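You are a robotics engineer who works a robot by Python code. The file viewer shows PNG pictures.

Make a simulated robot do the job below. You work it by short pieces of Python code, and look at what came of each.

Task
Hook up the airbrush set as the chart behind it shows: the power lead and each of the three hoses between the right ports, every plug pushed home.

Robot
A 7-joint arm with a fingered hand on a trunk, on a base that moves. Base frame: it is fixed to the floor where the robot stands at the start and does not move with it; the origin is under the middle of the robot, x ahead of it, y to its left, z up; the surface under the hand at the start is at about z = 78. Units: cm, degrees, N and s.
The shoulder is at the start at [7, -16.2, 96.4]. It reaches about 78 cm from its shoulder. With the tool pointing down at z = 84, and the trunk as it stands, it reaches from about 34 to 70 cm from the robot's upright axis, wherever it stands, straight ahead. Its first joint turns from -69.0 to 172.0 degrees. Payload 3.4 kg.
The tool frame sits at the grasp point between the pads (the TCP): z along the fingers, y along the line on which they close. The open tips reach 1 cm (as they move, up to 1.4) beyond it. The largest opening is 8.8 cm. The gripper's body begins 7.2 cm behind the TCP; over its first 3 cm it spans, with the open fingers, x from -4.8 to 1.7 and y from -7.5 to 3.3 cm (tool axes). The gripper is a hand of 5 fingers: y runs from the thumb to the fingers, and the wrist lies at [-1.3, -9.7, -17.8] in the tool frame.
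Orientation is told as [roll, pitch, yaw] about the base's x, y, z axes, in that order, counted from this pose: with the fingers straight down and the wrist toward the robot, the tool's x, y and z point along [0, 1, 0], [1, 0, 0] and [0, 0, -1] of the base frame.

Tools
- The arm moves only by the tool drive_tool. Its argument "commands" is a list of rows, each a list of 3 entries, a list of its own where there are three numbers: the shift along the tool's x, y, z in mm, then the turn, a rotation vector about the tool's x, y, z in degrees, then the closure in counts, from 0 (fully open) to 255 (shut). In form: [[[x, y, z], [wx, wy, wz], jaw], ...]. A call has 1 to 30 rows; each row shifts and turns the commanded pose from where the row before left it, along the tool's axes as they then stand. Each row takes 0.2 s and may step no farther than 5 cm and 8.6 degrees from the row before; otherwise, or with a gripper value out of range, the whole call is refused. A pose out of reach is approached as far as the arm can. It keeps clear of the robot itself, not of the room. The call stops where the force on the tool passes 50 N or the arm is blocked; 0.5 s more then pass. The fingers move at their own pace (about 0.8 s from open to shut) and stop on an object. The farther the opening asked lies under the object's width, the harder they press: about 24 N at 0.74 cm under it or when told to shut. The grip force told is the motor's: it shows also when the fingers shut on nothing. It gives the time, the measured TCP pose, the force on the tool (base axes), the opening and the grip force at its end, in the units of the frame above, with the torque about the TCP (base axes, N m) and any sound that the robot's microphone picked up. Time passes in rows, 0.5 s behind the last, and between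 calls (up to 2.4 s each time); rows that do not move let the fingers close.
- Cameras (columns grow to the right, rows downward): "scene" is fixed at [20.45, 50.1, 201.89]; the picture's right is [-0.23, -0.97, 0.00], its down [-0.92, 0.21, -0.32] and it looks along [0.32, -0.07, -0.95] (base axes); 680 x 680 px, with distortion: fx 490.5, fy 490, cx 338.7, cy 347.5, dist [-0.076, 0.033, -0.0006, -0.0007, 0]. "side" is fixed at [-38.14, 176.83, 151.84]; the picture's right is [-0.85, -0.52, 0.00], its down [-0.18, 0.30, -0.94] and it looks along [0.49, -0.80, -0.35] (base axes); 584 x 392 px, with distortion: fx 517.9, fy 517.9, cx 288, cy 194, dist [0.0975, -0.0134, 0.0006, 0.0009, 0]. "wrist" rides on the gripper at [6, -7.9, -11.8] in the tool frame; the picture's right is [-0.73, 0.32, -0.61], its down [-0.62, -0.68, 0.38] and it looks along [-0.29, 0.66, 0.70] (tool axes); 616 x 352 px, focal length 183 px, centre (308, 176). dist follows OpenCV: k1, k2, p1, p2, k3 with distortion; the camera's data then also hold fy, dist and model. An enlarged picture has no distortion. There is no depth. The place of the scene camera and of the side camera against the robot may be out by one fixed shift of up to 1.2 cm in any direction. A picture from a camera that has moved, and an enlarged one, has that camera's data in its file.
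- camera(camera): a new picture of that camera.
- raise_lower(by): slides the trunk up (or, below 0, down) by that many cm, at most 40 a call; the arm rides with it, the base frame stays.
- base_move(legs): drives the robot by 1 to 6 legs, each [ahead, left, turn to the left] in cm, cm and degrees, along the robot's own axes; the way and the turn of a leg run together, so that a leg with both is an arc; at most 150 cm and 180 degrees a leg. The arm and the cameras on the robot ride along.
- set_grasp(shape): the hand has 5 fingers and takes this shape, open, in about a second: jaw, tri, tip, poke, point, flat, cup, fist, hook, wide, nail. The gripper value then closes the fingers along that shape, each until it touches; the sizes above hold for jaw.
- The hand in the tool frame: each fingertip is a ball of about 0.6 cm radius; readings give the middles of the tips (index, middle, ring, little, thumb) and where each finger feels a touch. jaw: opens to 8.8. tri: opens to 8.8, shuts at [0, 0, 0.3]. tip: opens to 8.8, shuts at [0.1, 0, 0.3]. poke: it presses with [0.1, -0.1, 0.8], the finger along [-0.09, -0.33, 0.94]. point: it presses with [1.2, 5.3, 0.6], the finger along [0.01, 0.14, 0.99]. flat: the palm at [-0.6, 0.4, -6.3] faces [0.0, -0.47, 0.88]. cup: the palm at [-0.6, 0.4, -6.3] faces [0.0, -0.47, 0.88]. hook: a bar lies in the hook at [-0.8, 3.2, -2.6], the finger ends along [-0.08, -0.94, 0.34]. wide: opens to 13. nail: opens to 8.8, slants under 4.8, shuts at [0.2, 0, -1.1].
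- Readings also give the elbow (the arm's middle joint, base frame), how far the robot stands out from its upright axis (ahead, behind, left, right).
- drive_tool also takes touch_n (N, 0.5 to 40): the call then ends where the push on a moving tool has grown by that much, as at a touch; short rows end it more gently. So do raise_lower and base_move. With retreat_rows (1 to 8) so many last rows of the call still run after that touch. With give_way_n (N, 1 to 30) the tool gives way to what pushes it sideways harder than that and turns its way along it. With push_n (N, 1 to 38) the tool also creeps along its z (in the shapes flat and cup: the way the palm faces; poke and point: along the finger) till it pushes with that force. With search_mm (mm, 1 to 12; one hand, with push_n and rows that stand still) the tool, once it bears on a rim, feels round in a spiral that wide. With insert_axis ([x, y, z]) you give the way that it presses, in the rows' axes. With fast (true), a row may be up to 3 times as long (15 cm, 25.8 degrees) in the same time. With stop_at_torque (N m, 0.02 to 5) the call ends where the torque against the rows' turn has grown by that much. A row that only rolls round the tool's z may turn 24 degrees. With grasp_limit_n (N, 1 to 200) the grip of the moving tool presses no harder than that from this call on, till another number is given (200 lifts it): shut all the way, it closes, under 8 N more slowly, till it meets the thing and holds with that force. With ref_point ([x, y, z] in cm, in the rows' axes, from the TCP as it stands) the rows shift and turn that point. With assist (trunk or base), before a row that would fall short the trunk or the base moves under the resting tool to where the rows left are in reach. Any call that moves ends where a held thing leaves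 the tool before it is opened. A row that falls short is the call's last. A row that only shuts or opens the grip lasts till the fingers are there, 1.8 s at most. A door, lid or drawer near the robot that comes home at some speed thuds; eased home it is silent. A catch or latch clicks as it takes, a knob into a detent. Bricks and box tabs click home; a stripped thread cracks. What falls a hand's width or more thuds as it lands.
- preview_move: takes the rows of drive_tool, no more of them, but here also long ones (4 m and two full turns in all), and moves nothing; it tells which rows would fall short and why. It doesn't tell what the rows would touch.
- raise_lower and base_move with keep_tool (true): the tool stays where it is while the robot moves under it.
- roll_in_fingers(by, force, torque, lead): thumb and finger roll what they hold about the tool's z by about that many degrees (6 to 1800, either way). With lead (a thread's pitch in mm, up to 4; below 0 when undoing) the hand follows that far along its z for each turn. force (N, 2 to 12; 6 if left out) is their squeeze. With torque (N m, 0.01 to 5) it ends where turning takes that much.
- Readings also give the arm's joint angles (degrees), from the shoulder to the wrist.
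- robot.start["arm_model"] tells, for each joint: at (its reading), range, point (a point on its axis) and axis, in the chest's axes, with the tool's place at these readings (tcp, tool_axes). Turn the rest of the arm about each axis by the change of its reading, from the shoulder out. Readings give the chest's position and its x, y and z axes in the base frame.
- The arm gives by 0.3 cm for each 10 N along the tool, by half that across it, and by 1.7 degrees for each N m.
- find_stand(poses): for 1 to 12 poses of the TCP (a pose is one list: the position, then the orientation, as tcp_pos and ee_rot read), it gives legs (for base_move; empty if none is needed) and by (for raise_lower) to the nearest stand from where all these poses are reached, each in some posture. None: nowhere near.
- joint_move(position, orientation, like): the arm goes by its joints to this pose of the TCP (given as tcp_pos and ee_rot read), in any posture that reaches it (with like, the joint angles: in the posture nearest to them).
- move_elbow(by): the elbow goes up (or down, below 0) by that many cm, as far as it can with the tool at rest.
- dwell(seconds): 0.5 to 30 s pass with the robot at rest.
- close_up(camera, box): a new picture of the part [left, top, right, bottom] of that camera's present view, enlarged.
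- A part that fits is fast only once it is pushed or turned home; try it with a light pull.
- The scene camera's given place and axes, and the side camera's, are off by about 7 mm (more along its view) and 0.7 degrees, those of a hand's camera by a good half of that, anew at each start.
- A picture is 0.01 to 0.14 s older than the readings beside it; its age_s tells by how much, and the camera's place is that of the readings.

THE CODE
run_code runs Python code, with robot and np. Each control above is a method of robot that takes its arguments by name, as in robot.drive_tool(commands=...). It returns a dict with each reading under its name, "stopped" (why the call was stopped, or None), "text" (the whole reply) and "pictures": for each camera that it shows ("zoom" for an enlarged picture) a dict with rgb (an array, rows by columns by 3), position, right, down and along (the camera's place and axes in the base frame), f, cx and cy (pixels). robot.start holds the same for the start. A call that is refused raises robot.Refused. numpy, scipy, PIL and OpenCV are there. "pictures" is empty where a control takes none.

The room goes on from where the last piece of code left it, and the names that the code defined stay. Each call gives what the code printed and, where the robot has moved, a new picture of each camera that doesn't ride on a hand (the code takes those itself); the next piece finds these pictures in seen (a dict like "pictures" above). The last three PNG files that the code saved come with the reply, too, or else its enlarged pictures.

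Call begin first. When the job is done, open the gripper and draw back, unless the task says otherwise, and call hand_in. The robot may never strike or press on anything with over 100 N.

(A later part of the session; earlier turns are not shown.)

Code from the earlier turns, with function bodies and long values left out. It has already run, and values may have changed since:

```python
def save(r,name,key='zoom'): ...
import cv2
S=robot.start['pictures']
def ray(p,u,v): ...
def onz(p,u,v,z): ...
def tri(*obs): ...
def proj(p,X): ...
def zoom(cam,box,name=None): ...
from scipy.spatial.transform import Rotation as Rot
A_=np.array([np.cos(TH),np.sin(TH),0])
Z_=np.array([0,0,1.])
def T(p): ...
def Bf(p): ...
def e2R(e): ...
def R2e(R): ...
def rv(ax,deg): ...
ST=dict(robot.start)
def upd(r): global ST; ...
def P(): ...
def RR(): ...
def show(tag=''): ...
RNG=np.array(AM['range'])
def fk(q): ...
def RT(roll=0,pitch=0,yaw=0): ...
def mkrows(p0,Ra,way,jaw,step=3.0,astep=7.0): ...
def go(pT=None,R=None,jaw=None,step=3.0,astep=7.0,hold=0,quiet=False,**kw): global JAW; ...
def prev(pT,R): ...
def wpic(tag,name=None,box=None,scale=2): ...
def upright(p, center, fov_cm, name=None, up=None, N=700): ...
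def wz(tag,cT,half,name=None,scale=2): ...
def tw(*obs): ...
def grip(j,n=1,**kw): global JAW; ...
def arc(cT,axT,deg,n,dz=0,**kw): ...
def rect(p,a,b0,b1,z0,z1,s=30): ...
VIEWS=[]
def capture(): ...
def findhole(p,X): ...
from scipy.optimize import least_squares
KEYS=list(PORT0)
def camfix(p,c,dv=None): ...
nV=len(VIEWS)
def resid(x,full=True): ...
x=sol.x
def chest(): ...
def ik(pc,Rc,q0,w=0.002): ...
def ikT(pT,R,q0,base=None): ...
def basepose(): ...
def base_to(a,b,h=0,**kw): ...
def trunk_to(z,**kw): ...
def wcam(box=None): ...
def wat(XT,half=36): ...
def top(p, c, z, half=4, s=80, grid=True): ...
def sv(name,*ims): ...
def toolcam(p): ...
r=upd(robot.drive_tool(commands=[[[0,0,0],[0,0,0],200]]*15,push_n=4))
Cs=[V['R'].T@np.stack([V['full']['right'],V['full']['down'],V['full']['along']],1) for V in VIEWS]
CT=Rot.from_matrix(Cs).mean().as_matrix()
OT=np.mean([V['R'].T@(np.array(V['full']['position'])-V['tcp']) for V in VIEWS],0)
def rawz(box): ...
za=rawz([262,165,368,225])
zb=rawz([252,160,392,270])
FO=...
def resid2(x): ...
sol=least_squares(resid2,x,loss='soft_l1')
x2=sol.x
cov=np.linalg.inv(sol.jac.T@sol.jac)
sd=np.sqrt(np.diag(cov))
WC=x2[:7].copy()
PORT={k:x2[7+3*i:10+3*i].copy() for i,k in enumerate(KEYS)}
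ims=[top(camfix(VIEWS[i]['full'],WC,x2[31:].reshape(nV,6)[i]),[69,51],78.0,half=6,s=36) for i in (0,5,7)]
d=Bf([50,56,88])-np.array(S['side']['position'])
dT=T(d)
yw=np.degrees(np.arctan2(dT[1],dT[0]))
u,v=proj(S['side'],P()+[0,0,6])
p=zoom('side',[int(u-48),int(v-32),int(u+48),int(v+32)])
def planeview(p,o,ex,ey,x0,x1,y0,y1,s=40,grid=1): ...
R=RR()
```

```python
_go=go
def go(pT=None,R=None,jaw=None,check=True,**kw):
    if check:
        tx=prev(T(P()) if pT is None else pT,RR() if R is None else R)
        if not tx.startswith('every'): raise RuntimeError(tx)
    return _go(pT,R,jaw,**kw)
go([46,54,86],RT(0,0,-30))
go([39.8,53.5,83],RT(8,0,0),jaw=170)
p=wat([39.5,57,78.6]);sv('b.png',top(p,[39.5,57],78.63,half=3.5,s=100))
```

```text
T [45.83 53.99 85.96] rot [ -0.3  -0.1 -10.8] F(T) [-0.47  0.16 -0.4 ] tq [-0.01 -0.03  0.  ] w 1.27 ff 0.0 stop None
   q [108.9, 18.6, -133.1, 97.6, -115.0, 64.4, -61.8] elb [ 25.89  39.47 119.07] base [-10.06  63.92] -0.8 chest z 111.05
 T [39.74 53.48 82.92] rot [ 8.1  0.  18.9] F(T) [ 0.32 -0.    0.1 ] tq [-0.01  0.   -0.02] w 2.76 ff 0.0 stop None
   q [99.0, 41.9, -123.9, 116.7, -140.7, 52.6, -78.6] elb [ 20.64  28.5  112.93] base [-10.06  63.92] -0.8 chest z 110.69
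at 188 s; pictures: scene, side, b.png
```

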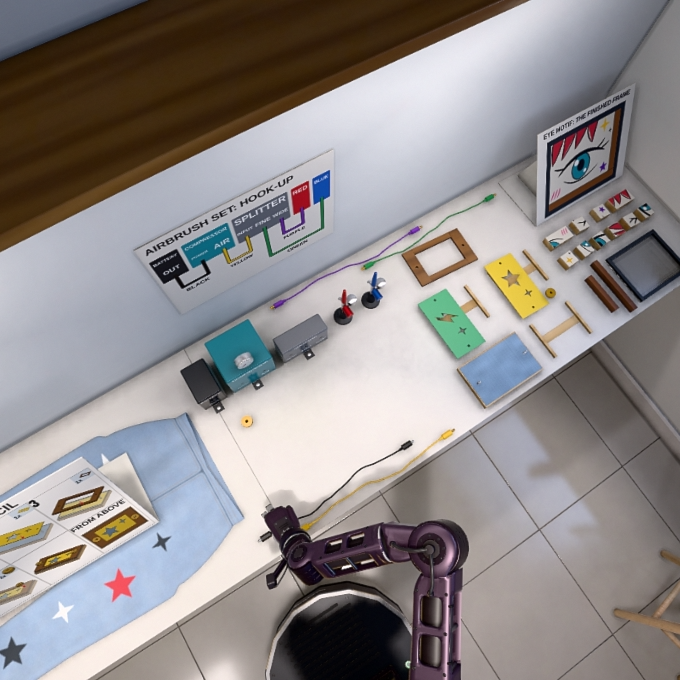

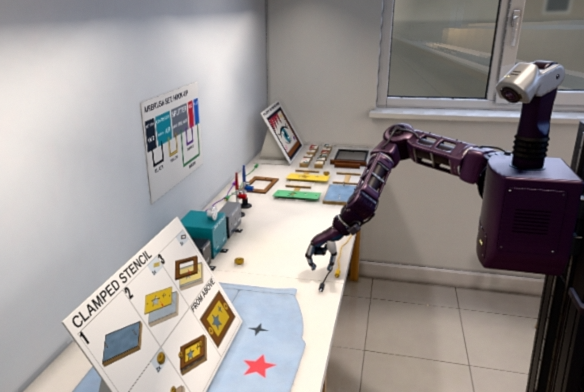

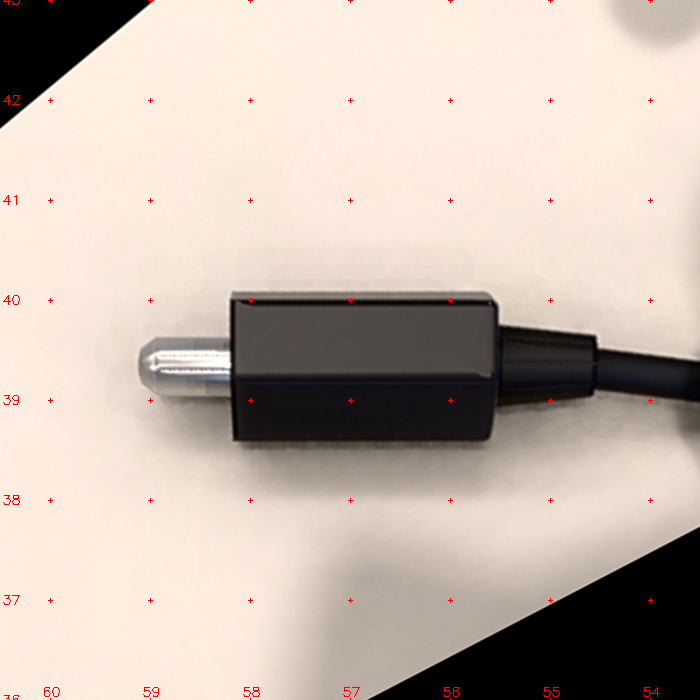

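```python
OT=np.array([6.0,-7.83,-11.8])
def sync():
    # less noisy tool pose, from the hand camera's data
    f=robot.camera(camera='wrist')['pictures']['wrist']
    C=np.stack([f['right'],f['down'],f['along']],1);U,_,Vt=np.linalg.svd(C);R=U@Vt@CT.T
    p=np.array(f['position'])-R@OT
    global ST
    ST=dict(ST);ST['tcp_pos']=list(0.75*p+0.25*P());ST['ee_rot']=list(R2e(Rot.from_matrix([R,R,R,RR()]).mean().as_matrix()))
    return f
sync();go([39.34,56.65,81],RT(8,0,0),jaw=178,step=1.5)
sync();go([39.34,56.65,79.15],RT(8,0,0),step=0.4,touch_n=4)
sync();show()
p=wat([39.4,57,78.6],40);sv('a.png',cv2.resize(p['rgb'],None,fx=2,fy=2,interpolation=cv2.INTER_CUBIC));sv('b.png',top(p,[39.5,57],78.63,half=3.5,s=100))
print([T(P()+RR()@np.array(t)) for t in ST['fingertips']])
```

```text
T [39.5  56.69 81.02] rot [ 8.1  0.  18.8] F(T) [-0.12  0.89 -0.2 ] tq [-0.02 -0.02 -0.02] w 2.62 ff 0.0 stop None
   q [94.3, 36.2, -121.9, 115.6, -144.0, 56.5, -73.4] elb [ 22.92  31.07 111.05] base [-10.06  63.92] -0.8 chest z 110.69
 T [39.22 56.81 79.2 ] rot [ 8.1  0.1 18.8] F(T) [ 0.34 -0.54 -1.2 ] tq [-0.01 -0.02  0.  ] w 2.62 ff 0.1 stop None
   q [91.5, 35.6, -122.1, 114.2, -146.9, 56.2, -72.3] elb [ 23.09  31.4  109.81] base [-10.06  63.92] -0.8 chest z 110.69
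 T [39.33 56.78 79.2 ] rot [ 8.05 -0.01 18.89] F(T) [ 0.34 -0.54 -1.2 ] tq [-0.01 -0.02  0.  ] w 2.62 ff 0.1 stop None
   q [91.5, 35.6, -122.1, 114.2, -146.9, 56.2, -72.3] elb [ 23.09  31.4  109.81] base [-10.06  63.92] -0.8 chest z 110.69
[array([41.36, 57.57, 79.04]), array([41.24, 56.08, 78.83]), array([38.73, 54.07, 83.55]), array([38.59, 53.05, 83.9 ]), array([37.31, 56.93, 78.86])]
at 191 s; pictures: scene, side, a.png, b.png
```

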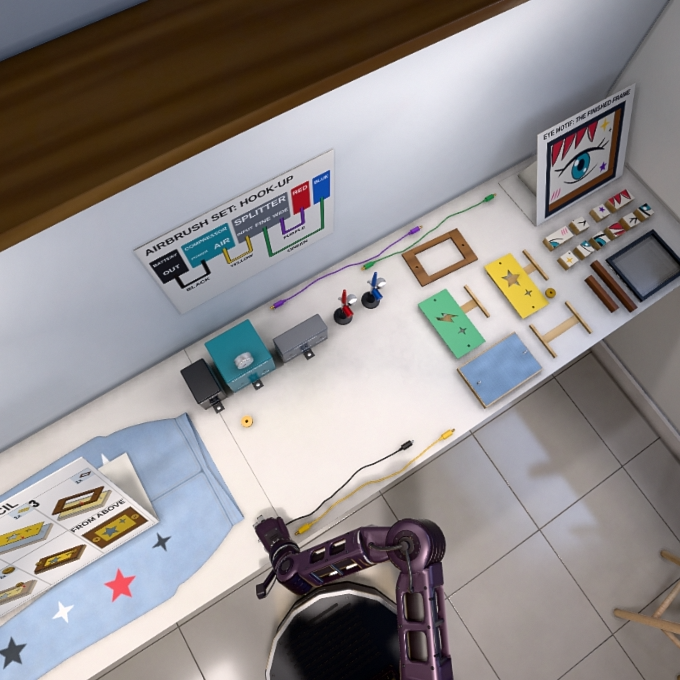

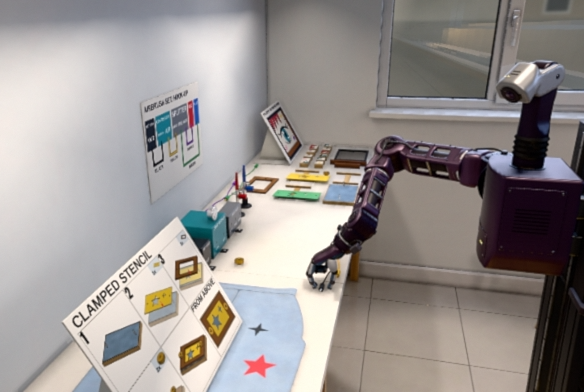

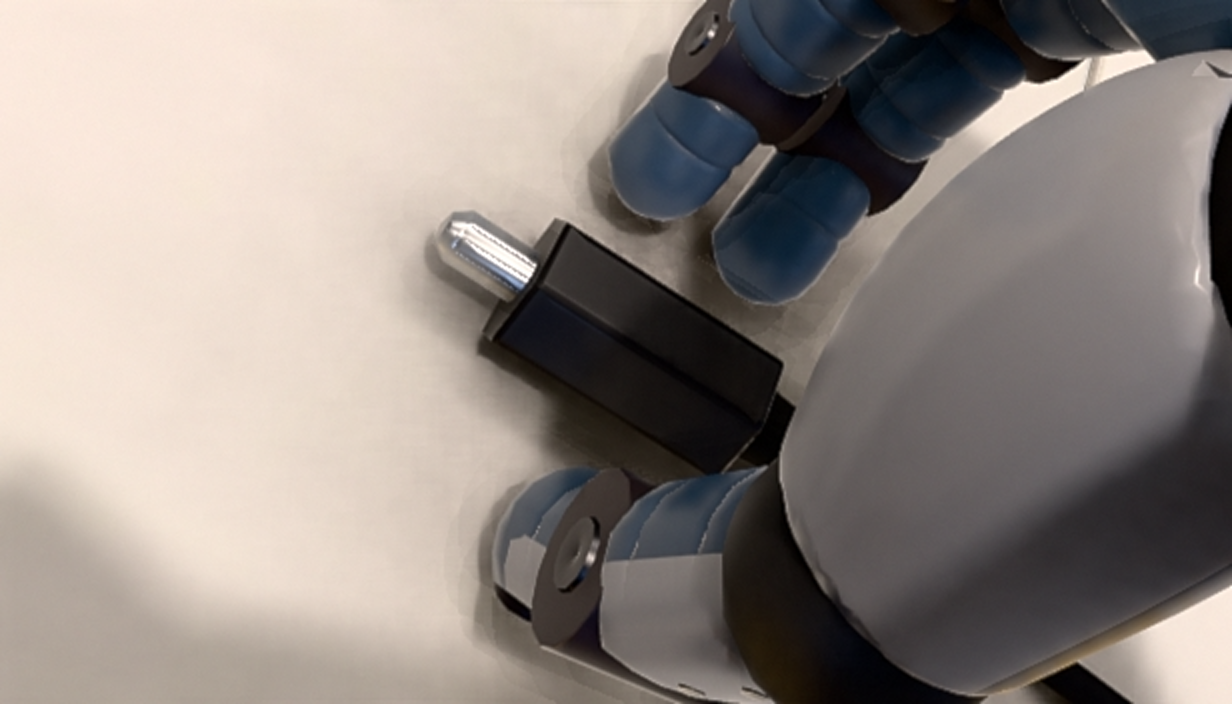

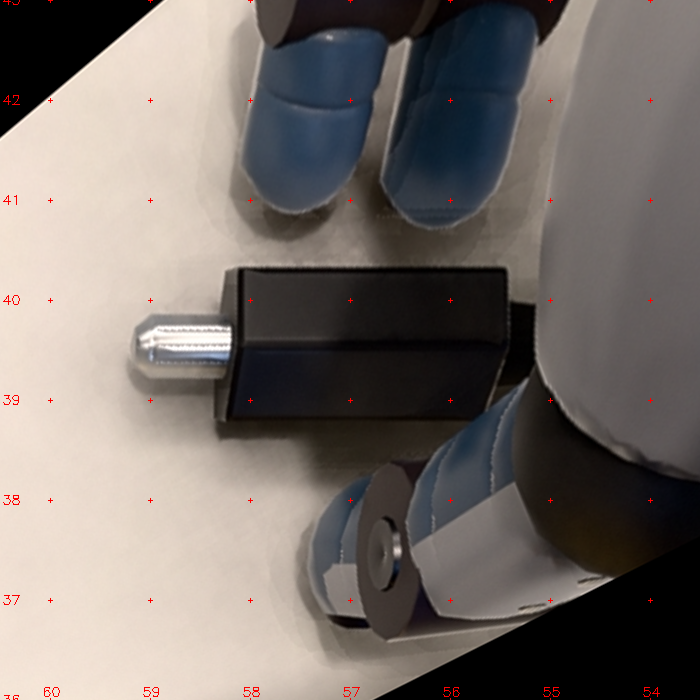

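```python
def rel(dT,**kw): return go(T(P())+np.array(dT,float),check=False,**kw)
rel([0.1,-0.08,-0.2],step=0.1,touch_n=3)
grip(200);grip(215);grip(255,3)
def inhand(name='a.png',half=40):
    p=wcam([226,178,366,258]);sv(name,cv2.resize(p['rgb'],None,fx=2,fy=2,interpolation=cv2.INTER_CUBIC));return p
p=inhand()
```

```text
T [39.27 56.66 79.09] rot [ 8.1  0.  18.9] F(T) [-0.25  0.51  1.4 ] tq [ 0.01 -0.07 -0.01] w 2.57 ff 0.0 stop stopped in row 3: the force on the tool changed by as much as was asked; the commanded pose now lies on the row's line, as far along as the tool got
   q [91.4, 35.8, -122.1, 114.0, -147.1, 55.9, -72.5] elb [ 22.97  31.32 109.73] base [-10.06  63.92] -0.8 chest z 110.69
 T [39.16 56.69 79.1 ] rot [ 8.1  0.1 18.8] F(T) [ 0.88 -0.2   0.8 ] tq [ 0.01  0.02 -0.01] w 1.77 ff 2.3 stop None
   q [91.3, 35.8, -122.1, 114.2, -147.2, 56.1, -72.3] elb [ 22.97  31.32 109.73] base [-10.06  63.92] -0.8 chest z 110.69
   mean force: [0.04, 0.31, 0.52]
   fingertips: [[0.74, 1.28, 0.25], [-0.69, 1.24, 0.25], [-2.1, -0.64, -5.08], [-3.01, -0.67, -5.57], [0.08, -1.04, 0.13]]
   touch: [[0.75, 0.77, 0.24], [-0.72, 0.78, 0.27], -, -, [-0.03, -0.52, 0.08]]
 T [39.16 56.7  79.09] rot [ 8.1  0.1 18.8] F(T) [ 0.34 -0.54  0.5 ] tq [-0.01  0.03  0.  ] w 1.42 ff 6.3 stop None
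   q [91.3, 35.8, -122.1, 114.2, -147.2, 56.1, -72.3] elb [ 22.97  31.32 109.73] base [-10.06  63.92] -0.8 chest z 110.69
   mean force: [-0.04, 0.0, 0.19]
   fingertips: [[0.72, 1.16, 0.28], [-0.78, 1.21, 0.25], [-2.1, -0.34, -5.34], [-3.04, -0.44, -5.88], [0.0, -0.93, 0.12]]
   touch: [[0.75, 0.78, 0.34], [-0.75, 0.8, 0.21], -, -, [0.0, -0.5, 0.1]]
 T [39.18 56.71 79.12] rot [ 8.1  0.  18.8] F(T) [0.  0.  0.2] tq [ 0.02  0.03 -0.02] w 1.14 ff 23.8 stop None
   q [91.3, 35.8, -122.1, 114.2, -147.2, 56.1, -72.3] elb [ 22.97  31.32 109.73] base [-10.06  63.92] -0.8 chest z 110.69
   mean force: [0.28, -0.16, 0.28]
   fingertips: [[0.82, 1.09, 0.34], [-0.91, 1.1, 0.24], [-2.04, -0.38, -5.5], [-3.16, -0.42, -5.91], [0.04, -0.82, 0.09]]
   touch: [[0.8, 0.78, 0.34], [-0.97, 0.79, 0.17], -, -, [0.05, -0.45, 0.14]]
at 196 s; pictures: scene, side, a.png
```

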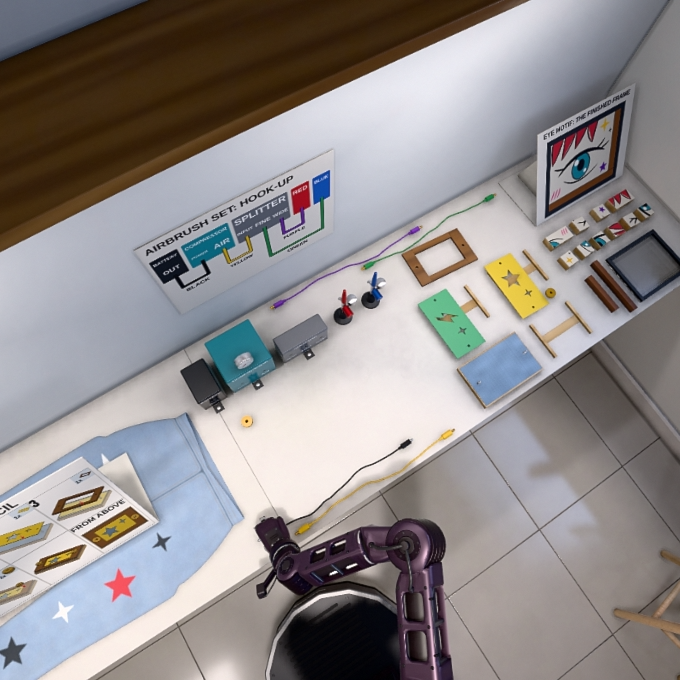

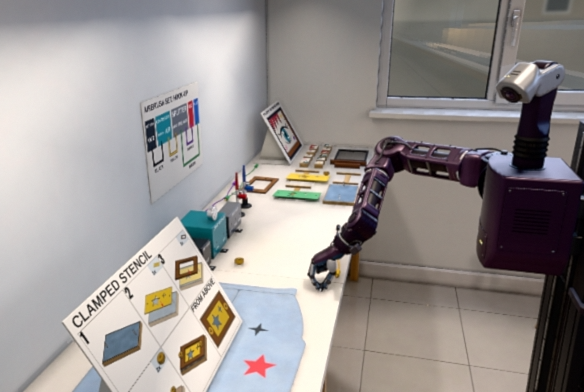

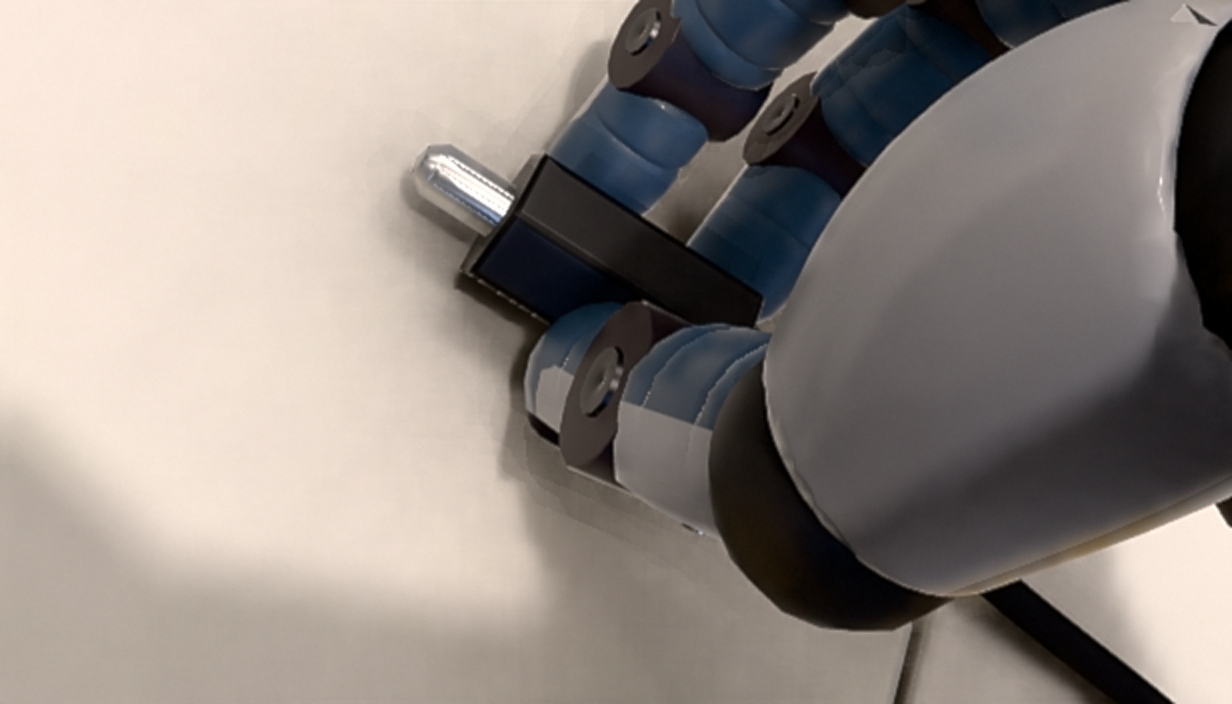

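```python
rel([0,0,5],step=0.8)
print(ST['touch'] if 'touch' in ST else None,ST['fingertips'])
p=inhand()
u,v=proj(S['side'],P());ps=zoom('side',[int(u-24),int(v-20),int(u+24),int(v+12)],'b.png')
```

```text
T [39.28 56.54 84.12] rot [ 8.1  0.  18.9] F(T) [ 0.03 -0.22 -0.3 ] tq [-0.02  0.01 -0.01] w 1.21 ff 23.9 stop None
   q [98.4, 37.7, -120.3, 118.3, -138.9, 58.0, -76.3] elb [ 22.17  30.59 113.  ] base [-10.06  63.92] -0.8 chest z 110.69
[[0.52, 0.91, 0.32], [-0.91, 0.87, 0.16], None, None, [-0.04, -0.45, 0.21]] [[0.53, 1.23, 0.26], [-1.0, 1.13, 0.2], [-2.04, -0.38, -5.5], [-3.16, -0.42, -5.91], [0.04, -0.82, 0.09]]
at 198 s; pictures: scene, side, a.png, b.png
```

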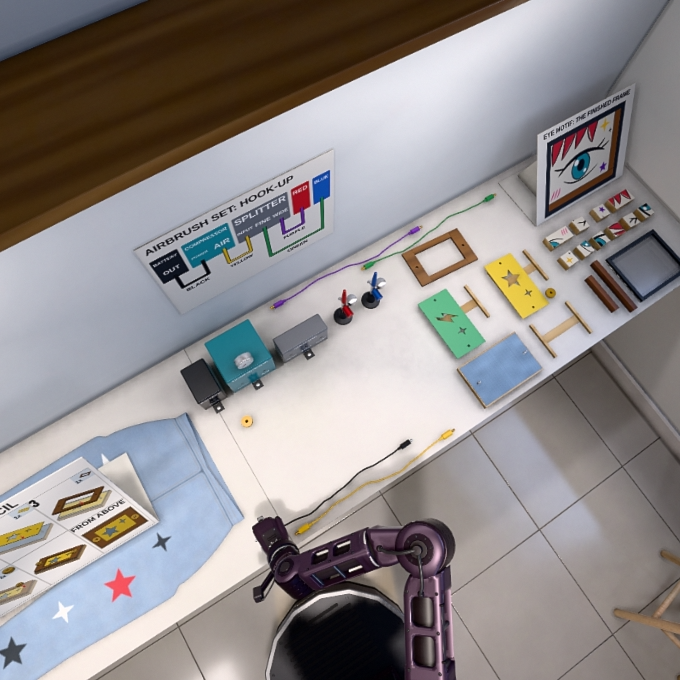

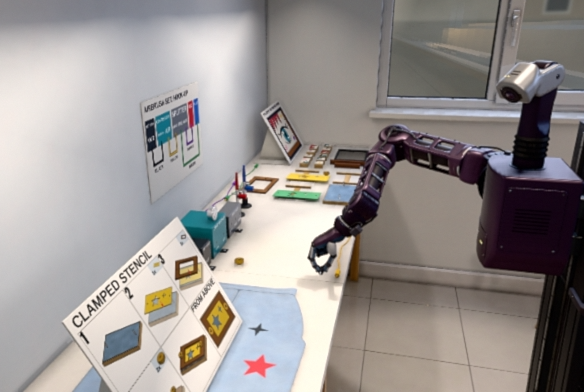

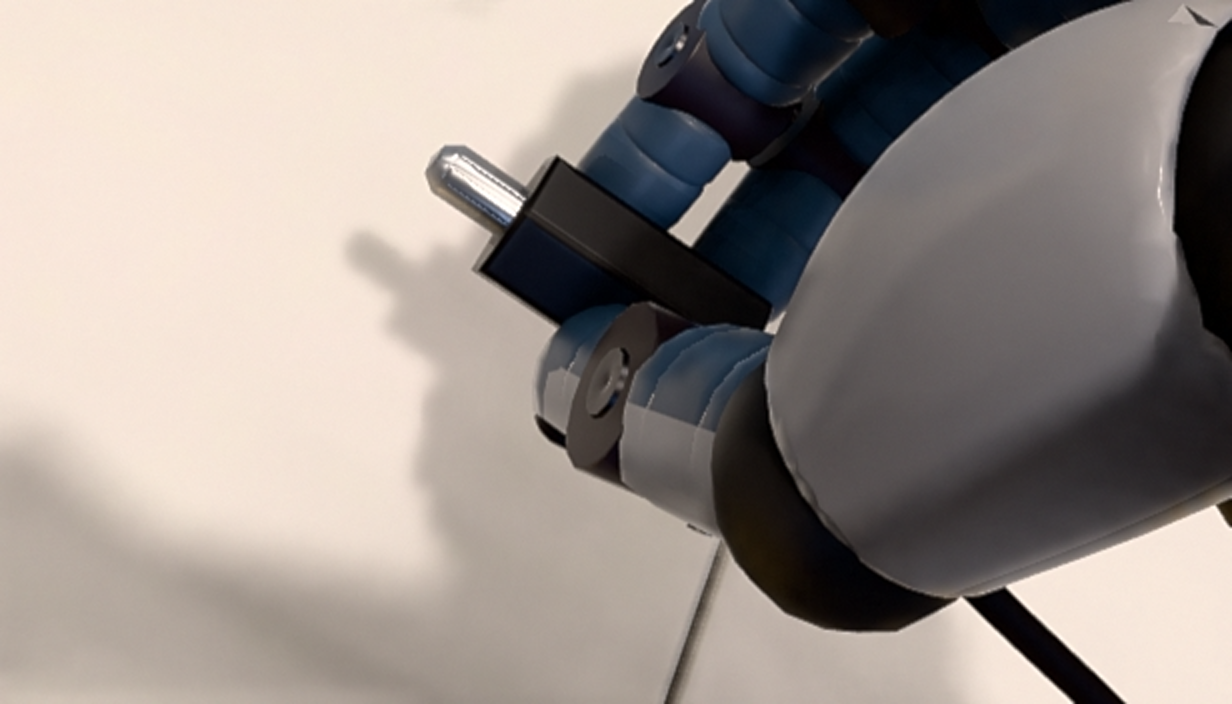

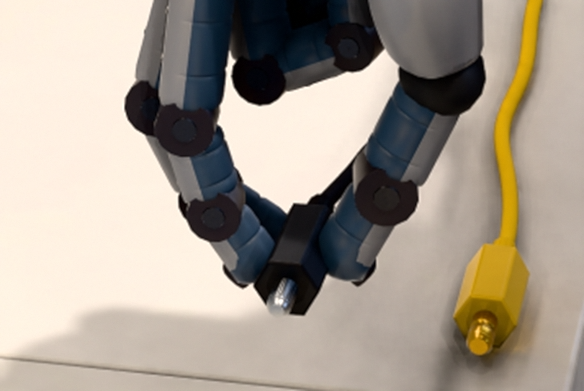

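```python
def margin(pT,R,base,q0):
    # best joint-limit margin over the elbow's null space
    c=Bf([base[0],base[1],base[3]]);C=rv(Z_,19+base[2]);pc=C.T@(Bf(pT)-c);Rc=C.T@R
    mid=RNG.mean(1);hw=(RNG[:,1]-RNG[:,0])/2
    def f(q):
        p,Rr,_,_=fk(q)
        return np.concatenate([(p-pc)*10,Rot.from_matrix(Rr@Rc.T).as_rotvec(degrees=True)*3,((q-mid)/hw)**5])
    s=least_squares(f,q0);q=s.x
    return q,round(float(np.linalg.norm(s.fun[:6])),2),round(float((hw-abs(q-mid)).min()),1)
def Rins(th,phi=8): return RT(phi,th,-90)
for base in [(8,66,0,118),(8,66,20,118),(8,60,20,118),(8,60,30,122),(8,55,30,118),(8,55,30,125),(8,48,30,120)]:
    for th in (20,35):
        print(base,th,*margin([71,51.8,82.8],Rins(th),base,np.array([90,20,-115,60,-85,70,-50.])))
```

```text
(8, 66, 0, 118) 20 [  83.52   12.87 -119.64   45.22  -91.09   67.98  -48.39] 0.0 13.0
(8, 66, 0, 118) 35 [  80.74   20.55 -109.98   47.02  -85.59   62.52  -56.98] 0.0 18.5
(8, 66, 20, 118) 20 [  87.12   46.38 -120.09   70.93  -98.93   67.2   -35.29] 0.0 13.8
(8, 66, 20, 118) 35 [  80.05   54.35 -107.03   70.7   -93.49   60.78  -45.79] 0.0 20.2
(8, 60, 20, 118) 20 [  88.07   37.81 -122.43   68.63  -95.5    67.93  -30.31] 0.0 13.1
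(8, 60, 20, 118) 35 [  81.75   47.24 -109.35   70.97  -93.79   61.33  -38.17] 0.0 19.7
(8, 60, 30, 122) 20 [  79.82   51.75 -116.42   71.77 -102.43   65.66  -27.51] 0.0 15.3
(8, 60, 30, 122) 35 [  70.37   60.07 -101.     73.15  -98.77   57.64  -37.15] 0.0 23.4
(8, 55, 30, 118) 20 [  89.22   46.14 -123.47   74.24  -96.25   68.75  -23.41] 0.0 12.2
(8, 55, 30, 118) 35 [  81.19   56.33 -108.71   77.56  -96.46   61.58  -30.1 ] 0.0 19.4
(8, 55, 30, 125) 20 [  75.2    42.08 -115.08   63.07 -101.15   64.61  -25.71] 0.0 16.4
(8, 55, 30, 125) 35 [  67.37   51.06 -100.46   66.88 -100.14   56.33  -33.39] 0.0 24.7
(8, 48, 30, 120) 20 [  85.23   33.59 -122.99   63.35  -92.     68.46  -22.  ] 0.0 12.5
(8, 48, 30, 120) 35 [  79.12   44.69 -109.     70.14  -95.78   60.89  -25.41] 0.0 20.1
at 198 s; pictures: none, as the robot has not moved
```

```python
go([45,56,85],RT(8,10,-25),step=1.5,astep=4)
trunk_to(119,keep_tool=True)
base_to(0,61)
go([54,53,86],RT(8,25,-65),step=1.5,astep=4)
base_to(8,60,12,keep_tool=True)
go([62,53,85],Rins(28),step=1.5,astep=4)
print(ST['touch'],ST['fingertips'])
p=inhand()
```

```text
T [45.06 56.02 85.05] rot [ 7.9  9.8 -5.9] F(T) [0.52 1.2  0.2 ] tq [ 0.01 -0.   -0.01] w 1.04 ff 23.5 stop None
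   q [98.8, 28.6, -116.3, 97.4, -115.3, 64.0, -73.5] elb [ 25.06  35.   113.77] base [-10.06  63.92] -0.8 chest z 110.68
trunk T [45.06 56.04 85.09] rot [ 7.9  9.8 -5.8] F(T) [-1.48  0.3  -1.2 ] tq [-0.02  0.02 -0.01] w 0.76 ff 23.8 stop None
   q [89.6, 25.6, -119.9, 91.3, -124.1, 57.9, -69.0] elb [ 25.49  36.54 116.93] base [-10.06  63.92] -0.8 chest z 118.9
base T [55.08 53.38 84.99] rot [ 7.9  9.8 -5.8] F(T) [ 0.04  0.41 -0.5 ] tq [0.03 0.01 0.01] w 0.76 ff 23.9 stop None
   q [89.5, 25.6, -119.8, 91.3, -124.1, 57.9, -68.9] elb [ 35.41  33.25 116.92] base [-0.44 61.2 ] -0.5 chest z 118.8
 T [53.9  52.88 86.13] rot [  7.6  25.  -46.3] F(T) [ 0.14 -1.42  0.5 ] tq [0.05 0.02 0.03] w 0.64 ff 24.1 stop None
   q [87.0, 26.1, -111.2, 85.9, -105.7, 70.2, -45.3] elb [ 35.17  33.48 116.26] base [-0.43 61.19] -0.5 chest z 118.8
base T [53.89 53.1  86.08] rot [  7.8  24.9 -46.1] F(T) [-0.51 -0.56 -0.3 ] tq [-0.01  0.03  0.  ] w 0.64 ff 24.3 stop None
   q [87.1, 47.8, -115.1, 116.6, -116.9, 74.7, -22.6] elb [ 44.91  29.57 116.91] base [ 8.38 60.05] 12.3 chest z 119.39
 T [62.03 52.86 84.9 ] rot [  7.9  27.9 -71.1] F(T) [ 0.95  0.31 -0.4 ] tq [ 0.01 -0.01  0.02] w 0.63 ff 24.0 stop None
   q [85.8, 41.0, -113.2, 94.2, -105.6, 71.0, -14.7] elb [ 46.6   32.89 116.36] base [ 8.38 60.05] 12.3 chest z 119.48
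[[1.01, 0.8, 0.26], [-0.97, 0.78, 0.34], None, None, [-0.02, -0.39, 0.17]] [[1.08, 1.12, 0.33], [-1.11, 0.79, 0.22], [-2.04, -0.38, -5.5], [-3.16, -0.42, -5.91], [0.07, -0.68, 0.1]]
at 213 s; pictures: scene, side, a.png
```

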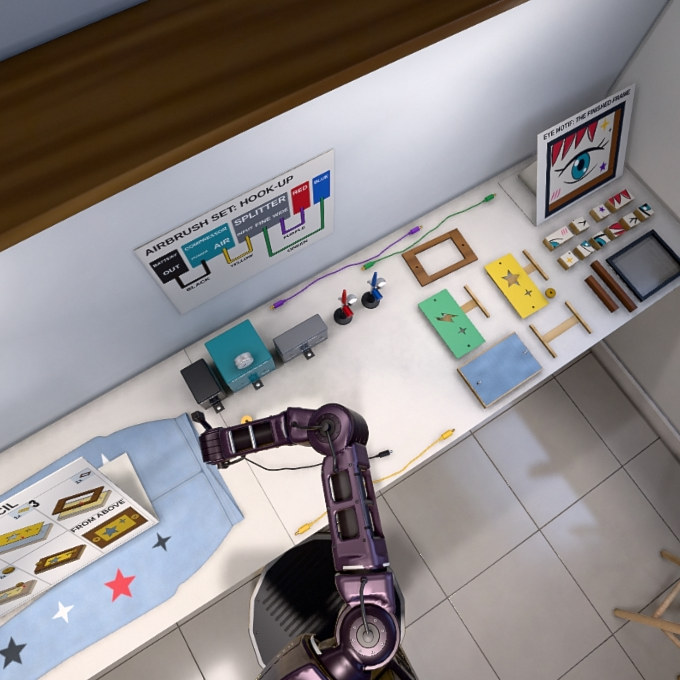

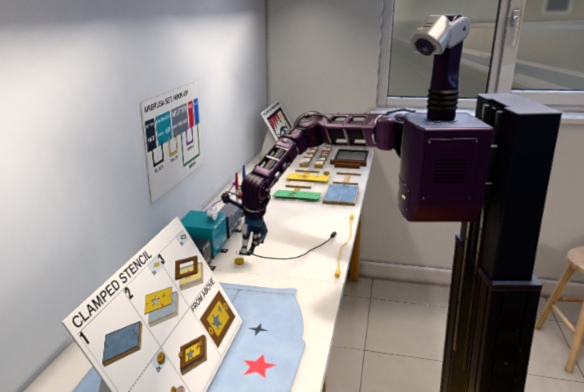

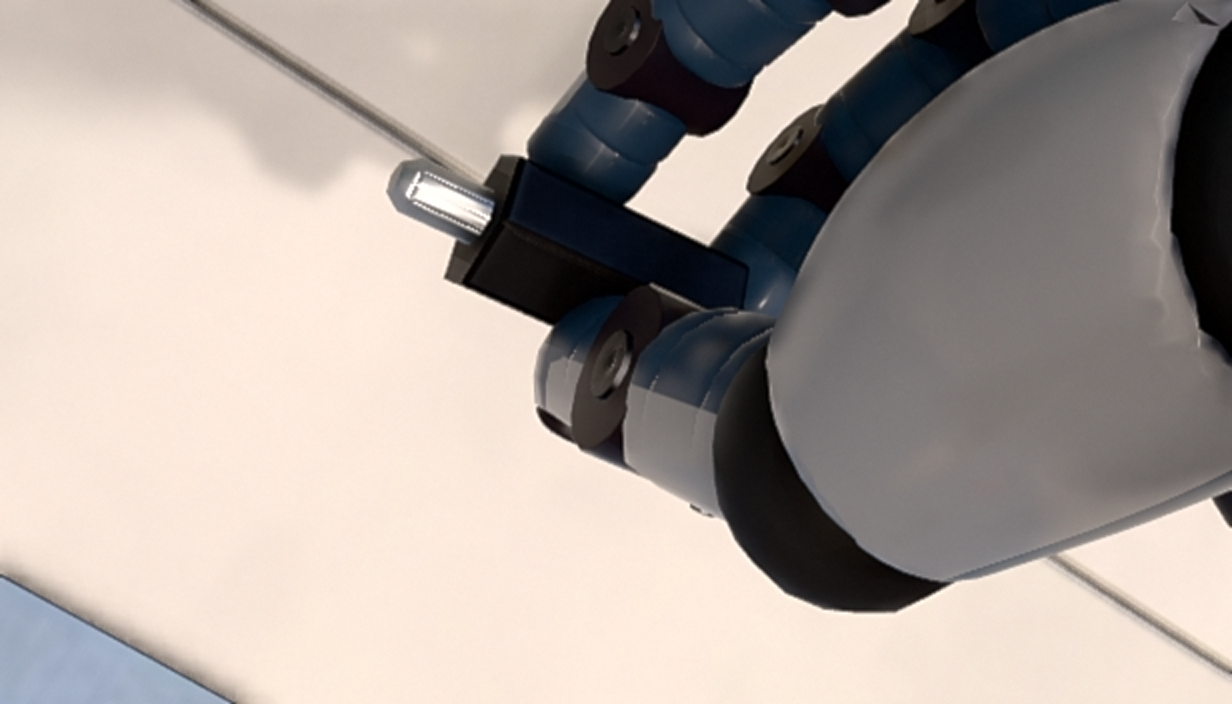

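```python
def tcam(p):
    # the wrist picture's camera in the tool frame
    q=dict(f=p['f'],cx=p['cx'],cy=p['cy'],position=OT,right=CT[:,0],down=CT[:,1],along=CT[:,2],rgb=p['rgb']);q=camfix(q,np.r_[WC[:6],0]);return q
def plugframe(x):
    # x: front-face centre(3), yaw, pitch, roll (deg) in tool axes
    return np.array(x[:3]),rv([0,0,1],x[3])@rv([0,1,0],-x[4])@rv([1,0,0],x[5])
def plugpts(x,rc,L):
    o,Rp=plugframe(x);an=np.radians(np.arange(6)*60)
    F=np.stack([np.zeros(6),rc*np.cos(an),rc*np.sin(an)],1)
    return o+F@Rp.T,o+(F-[L,0,0])@Rp.T,o,Rp[:,0]
def drawplug(im,cam,x,rc,L,pl,sc=2,Tf=lambda X:X):
    F,B,o,d=plugpts(x,rc,L);f=lambda X:tuple(np.round(proj(cam,Tf(X))*sc).astype(int).tolist())
    for i in range(6):
        cv2.line(im,f(F[i]),f(F[(i+1)%6]),(0,255,0),1);cv2.line(im,f(F[i]),f(B[i]),(0,255,255),1)
        cv2.putText(im,str(i),f(F[i]),0,0.5,(255,0,0),1)
    cv2.line(im,f(o),f(o+pl*d),(255,0,0),1);cv2.circle(im,f(o+pl*d),3,(255,0,0),-1)
    return im
def fitplug(p,verts,edges,tip,y0,x0,rc,L,pl,rear=[]):
    cam=tcam(p)
    def f(x):
        F,B,o,d=plugpts(x,rc,L);Fu,Bu=proj(cam,F)*2,proj(cam,B)*2;r=[]
        for v in verts: r+=list((Fu-v)[np.argmin(np.linalg.norm(Fu-v,axis=1))]/3)
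        for v in rear: r+=list((Bu-v)[np.argmin(np.linalg.norm(Bu-v,axis=1))]/5)
        for v in edges:
            e=(Bu-Fu)/np.linalg.norm(Bu-Fu,axis=1)[:,None];ds=e[:,0]*(v[1]-Fu[:,1])-e[:,1]*(v[0]-Fu[:,0]);r.append(ds[np.argmin(abs(ds))]/3)
        r+=list((proj(cam,o+pl*d)*2-tip)/4)
        r.append(((o-d*o[0]/d[0])[1]-y0)/0.06)
        return np.array(r)
    best=min((least_squares(f,np.r_[x0[:5],ro]) for ro in (0,15,30,45)),key=lambda s:s.cost)
    x=best.x;o,Rp=plugframe(x);print('fit',x,'cost',round(best.cost,1),'tip',o+pl*Rp[:,0],'sd',np.sqrt(np.diag(np.linalg.inv(best.jac.T@best.jac))))
    sv('b.png',drawplug(cv2.resize(p['rgb'],None,fx=2,fy=2,interpolation=cv2.INTER_CUBIC),cam,x,rc,L,pl))
    return x
XP=fitplug(p,[(503,155),(522,157),(508,222),(466,284),(445,276)],[(700,245),(640,283),(545,321)],(394,181),0.2,[1.6,0.2,0.5,0,8],0.72,2.65,0.95,rear=[(748,268)])
```

```text
fit [  1.66  -0.08   0.42 -11.24   4.42   5.75] cost 4.5 tip [ 2.59 -0.26  0.49] sd [0.04 0.06 0.1  0.82 1.36 1.12]
at 213 s; pictures: b.png
```

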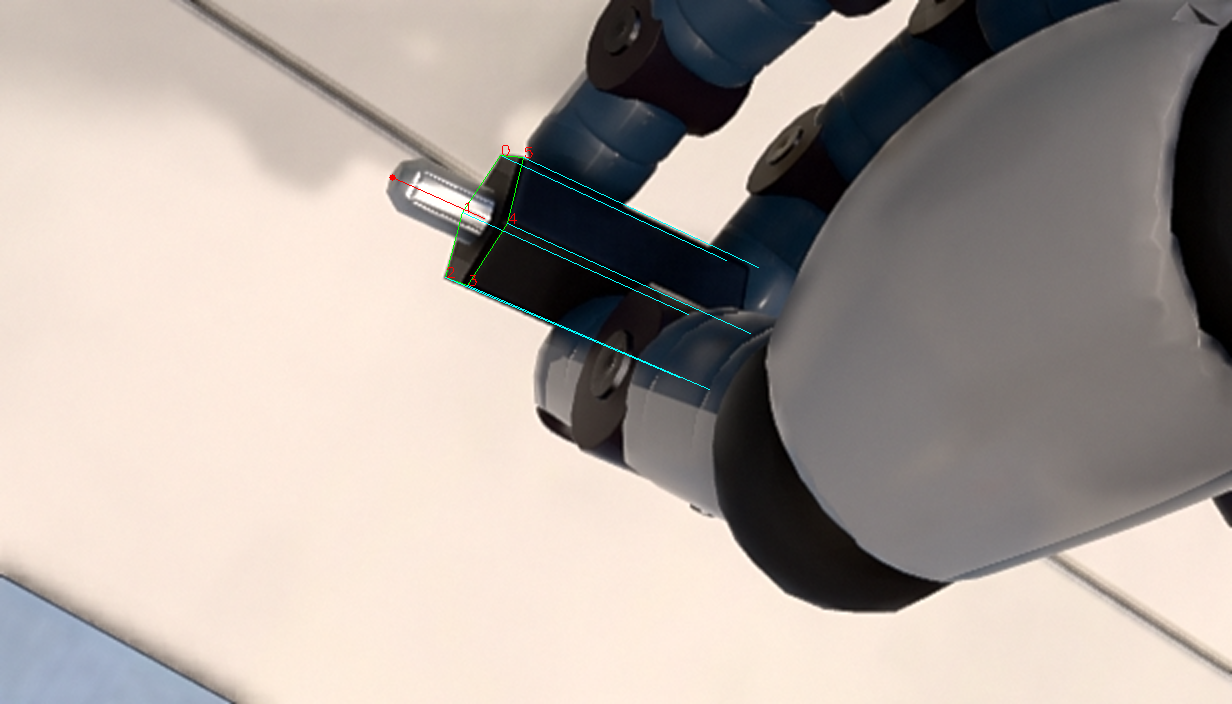

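```python
def aim(x,port,gap,th,pl=0.95,off=(0,0,0)):
    o,Rp=plugframe(x);d=Rp[:,0];R=Rins(th,0);w=np.cross(R@d,A_)
    R=Rot.from_rotvec(w/np.linalg.norm(w)*np.arccos(np.clip((R@d)@A_,-1,1))).as_matrix()@R
    tip=Bf(PORT[port]+np.array(off)-[gap,0,0]);return T(tip-R@(o+pl*d)),R
def sideat(XT,h=14,cam='side'):
    u,v=proj(S[cam],Bf(XT));w=int(h*1.49) if cam=='side' else h
    return zoom(cam,[int(u-w),int(v-h),int(u+w),int(v+h)])
PORT['OUT']=np.array([73.9,51.77,82.5])
pT,R=aim(XP,'OUT',2.0,28);print(pT)
sync();go(pT,R,step=1.2,astep=3,touch_n=4);sync()
print(ST['touch'],ST['fingertips'])
p=inhand()
ps=sideat(PORT['OUT']-[2,0,0],22);im=cv2.resize(ps['rgb'],None,fx=2,fy=2,interpolation=cv2.INTER_CUBIC);sv('c.png',im)
```

```text
[69.28 51.86 82.87]
 T [69.28 51.92 82.72] rot [ -1.3  27.8 -83.5] F(T) [-0.19  0.38  0.1 ] tq [-0.03 -0.01 -0.02] w 0.63 ff 24.8 stop None
   q [81.6, 28.1, -112.0, 56.4, -86.5, 72.4, -36.5] elb [ 48.09  39.44 113.77] base [ 8.38 60.05] 12.3 chest z 119.2
[[0.88, 0.77, 0.27], [-1.05, 0.78, 0.28], None, None, [-0.01, -0.34, 0.24]] [[1.08, 1.12, 0.33], [-1.11, 0.79, 0.22], [-2.04, -0.38, -5.5], [-3.16, -0.42, -5.91], [0.07, -0.68, 0.1]]
at 217 s; pictures: scene, side, a.png, c.png
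```

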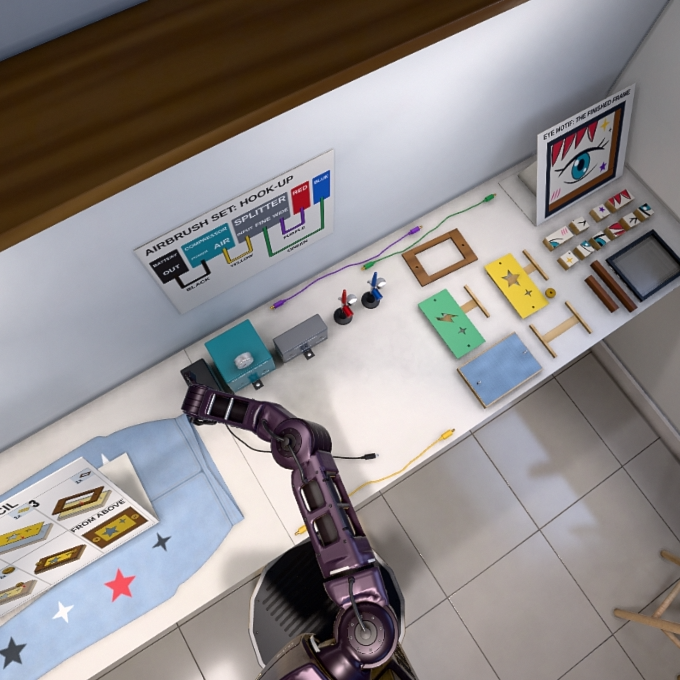

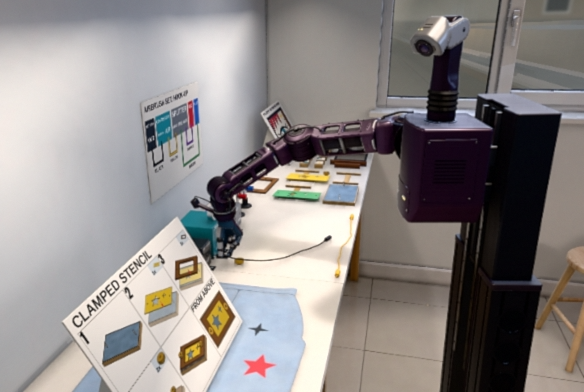

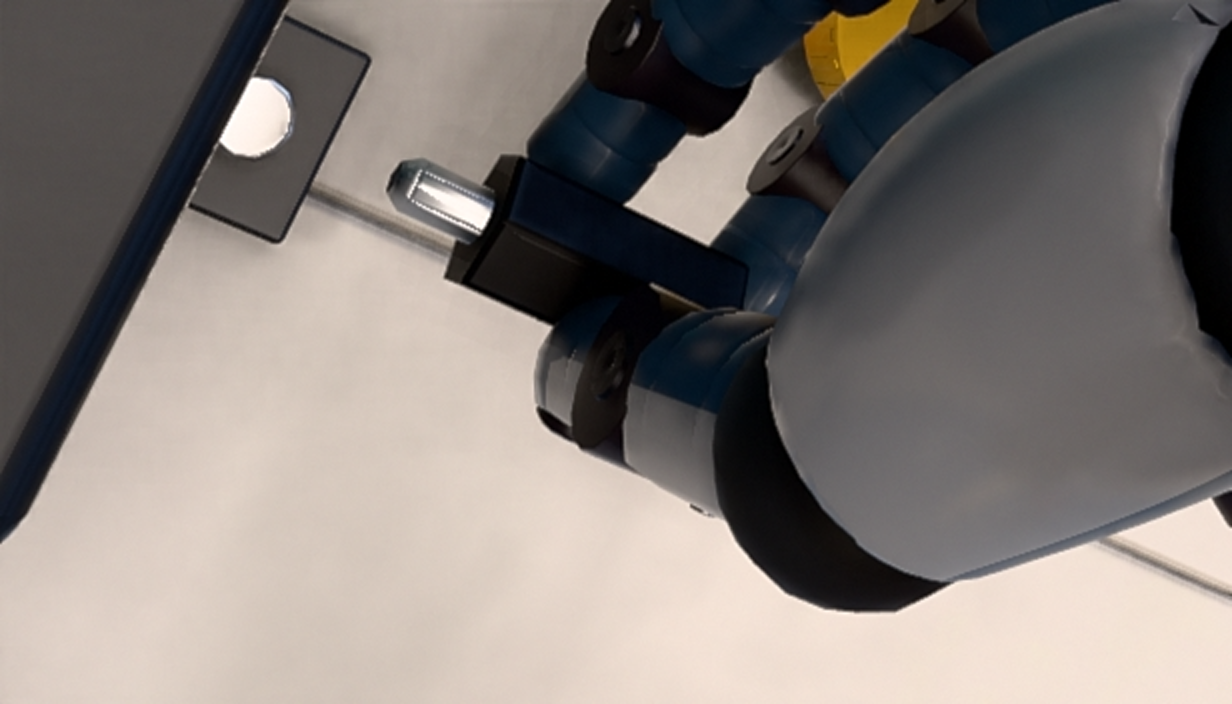

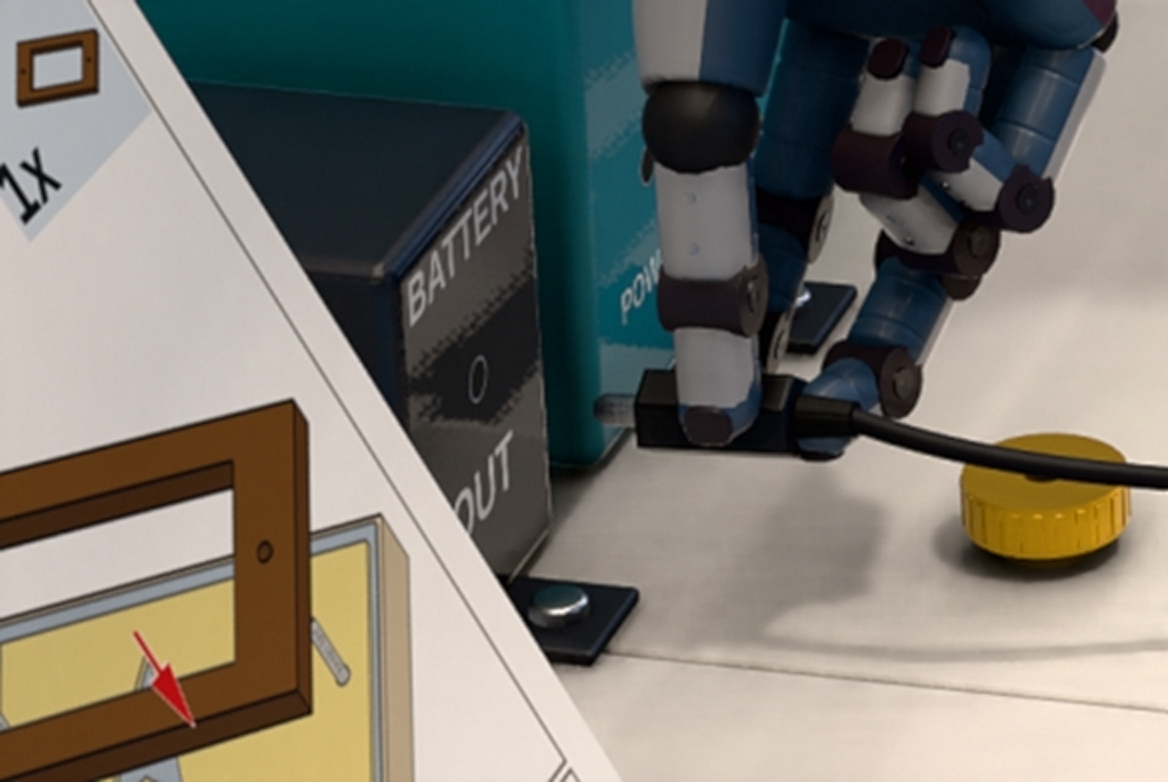

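```python
def shiftcam(ps,XT,uv2):
    q=dict(ps);d=np.array(uv2)/2-proj(ps,Bf(XT));q['cx']+=d[0];q['cy']+=d[1];print('side shift cm',d/ps['f']*np.linalg.norm(Bf(XT)-ps['position']));return q
def fit2(p,verts,edges,tip,y0,x0,rc,L,pl,rear=[],side=None,spts=[],sline=[]):
    cam=tcam(p);Pt,Rt=P(),RR()
    def f(x):
        F,B,o,d=plugpts(x,rc,L);Fu,Bu=proj(cam,F)*2,proj(cam,B)*2;r=[]
        for v in verts: r+=list((Fu-v)[np.argmin(np.linalg.norm(Fu-v,axis=1))]/3)
        for v in rear: r+=list((Bu-v)[np.argmin(np.linalg.norm(Bu-v,axis=1))]/8)
        for v in edges:
            e=(Bu-Fu)/np.linalg.norm(Bu-Fu,axis=1)[:,None];ds=e[:,0]*(v[1]-Fu[:,1])-e[:,1]*(v[0]-Fu[:,0]);r.append(ds[np.argmin(abs(ds))]/3)
        r+=list((proj(cam,o+pl*d)*2-tip)/4)
        r.append(((o-d*o[0]/d[0])[1]-y0)/0.2)
        if side is not None:
            a,b=proj(side,Pt+Rt@(o+pl*d))*2,proj(side,Pt+Rt@(o-3*d))*2;e=(b-a)/np.linalg.norm(b-a)
            for v in sline: r.append((e[0]*(v[1]-a[1])-e[1]*(v[0]-a[0]))/1.5)
        return np.array(r)
    best=min((least_squares(f,np.r_[x0[:5],ro]) for ro in (0,15,30,45)),key=lambda s:s.cost)
    x=best.x;o,Rp=plugframe(x);print('fit',x,'cost',round(best.cost,1),'tip(T)',T(Pt+Rt@(o+pl*Rp[:,0])),'dir',T(Rt@Rp[:,0]))
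    im=drawplug(cv2.resize(p['rgb'],None,fx=2,fy=2,interpolation=cv2.INTER_CUBIC),cam,x,rc,L,pl)[50:400,300:850]
    if side is not None:
        im2=drawplug(cv2.resize(side['rgb'],None,fx=2,fy=2,interpolation=cv2.INTER_CUBIC),side,x,rc,L,pl,Tf=lambda X:Pt+Rt@X)[230:580,400:950];im=np.hstack([im,im2])
    sv('b.png',im);return x
sc_=shiftcam(ps,PORT['OUT'],(478,379))
XP=fit2(p,[(503,155),(522,157),(508,222),(466,284),(445,276)],[(700,245),(640,283),(545,321)],(392,181),0.2,XP,0.72,2.65,0.95,rear=[(748,268)],side=sc_,sline=[(600,410),(835,414)])
```

```text
side shift cm [ 0.04 -0.04]
fit [ 1.61 -0.03  0.49 -9.25  8.9   5.44] cost 5.1 tip(T) [71.9  51.81 82.19] dir [ 1.    0.01 -0.08]
at 217 s; pictures: b.png
```

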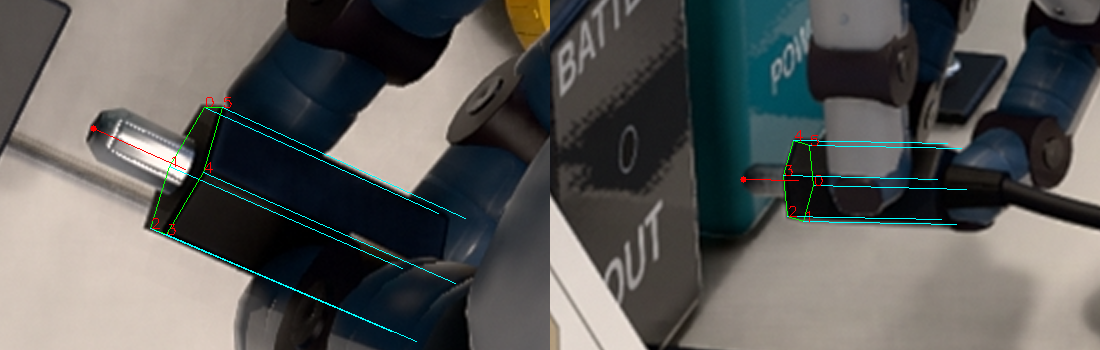

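```python
def check_side(port,name='c.png',h=22):
    ps=sideat(PORT[port]-[2,0,0],h);im=cv2.resize(ps['rgb'],None,fx=2,fy=2,interpolation=cv2.INTER_CUBIC);sv(name,im);return ps
pT,R=aim(XP,'OUT',0.5,28);print(pT)
go(pT,R,step=0.5,astep=2,touch_n=4);sync();show()
print(ST['touch'],ST['fingertips'])
p=inhand();ps=check_side('OUT')
```

```text
[70.8  51.87 82.82]
 T [70.68 51.96 82.96] rot [  3.9  28.5 -81.4] F(T) [-0.38  0.13 -0.5 ] tq [ 0.01 -0.03 -0.04] w 0.63 ff 23.9 stop None
   q [82.0, 28.2, -112.6, 57.1, -89.8, 68.9, -33.7] elb [ 48.48  39.34 114.06] base [ 8.38 60.05] 12.3 chest z 119.2
 T [70.73 51.88 82.98] rot [  3.92  28.47 -81.4 ] F(T) [-0.38  0.13 -0.5 ] tq [ 0.01 -0.03 -0.04] w 0.63 ff 23.9 stop None
   q [82.0, 28.2, -112.6, 57.1, -89.8, 68.9, -33.7] elb [ 48.48  39.34 114.06] base [ 8.38 60.05] 12.3 chest z 119.2
[[1.05, 0.87, 0.34], [-0.97, 0.8, 0.24], None, None, [0.01, -0.4, 0.21]] [[1.08, 1.12, 0.33], [-1.11, 0.79, 0.22], [-2.04, -0.38, -5.5], [-3.16, -0.42, -5.91], [0.07, -0.68, 0.1]]
at 218 s; pictures: scene, side, a.png, c.png
```

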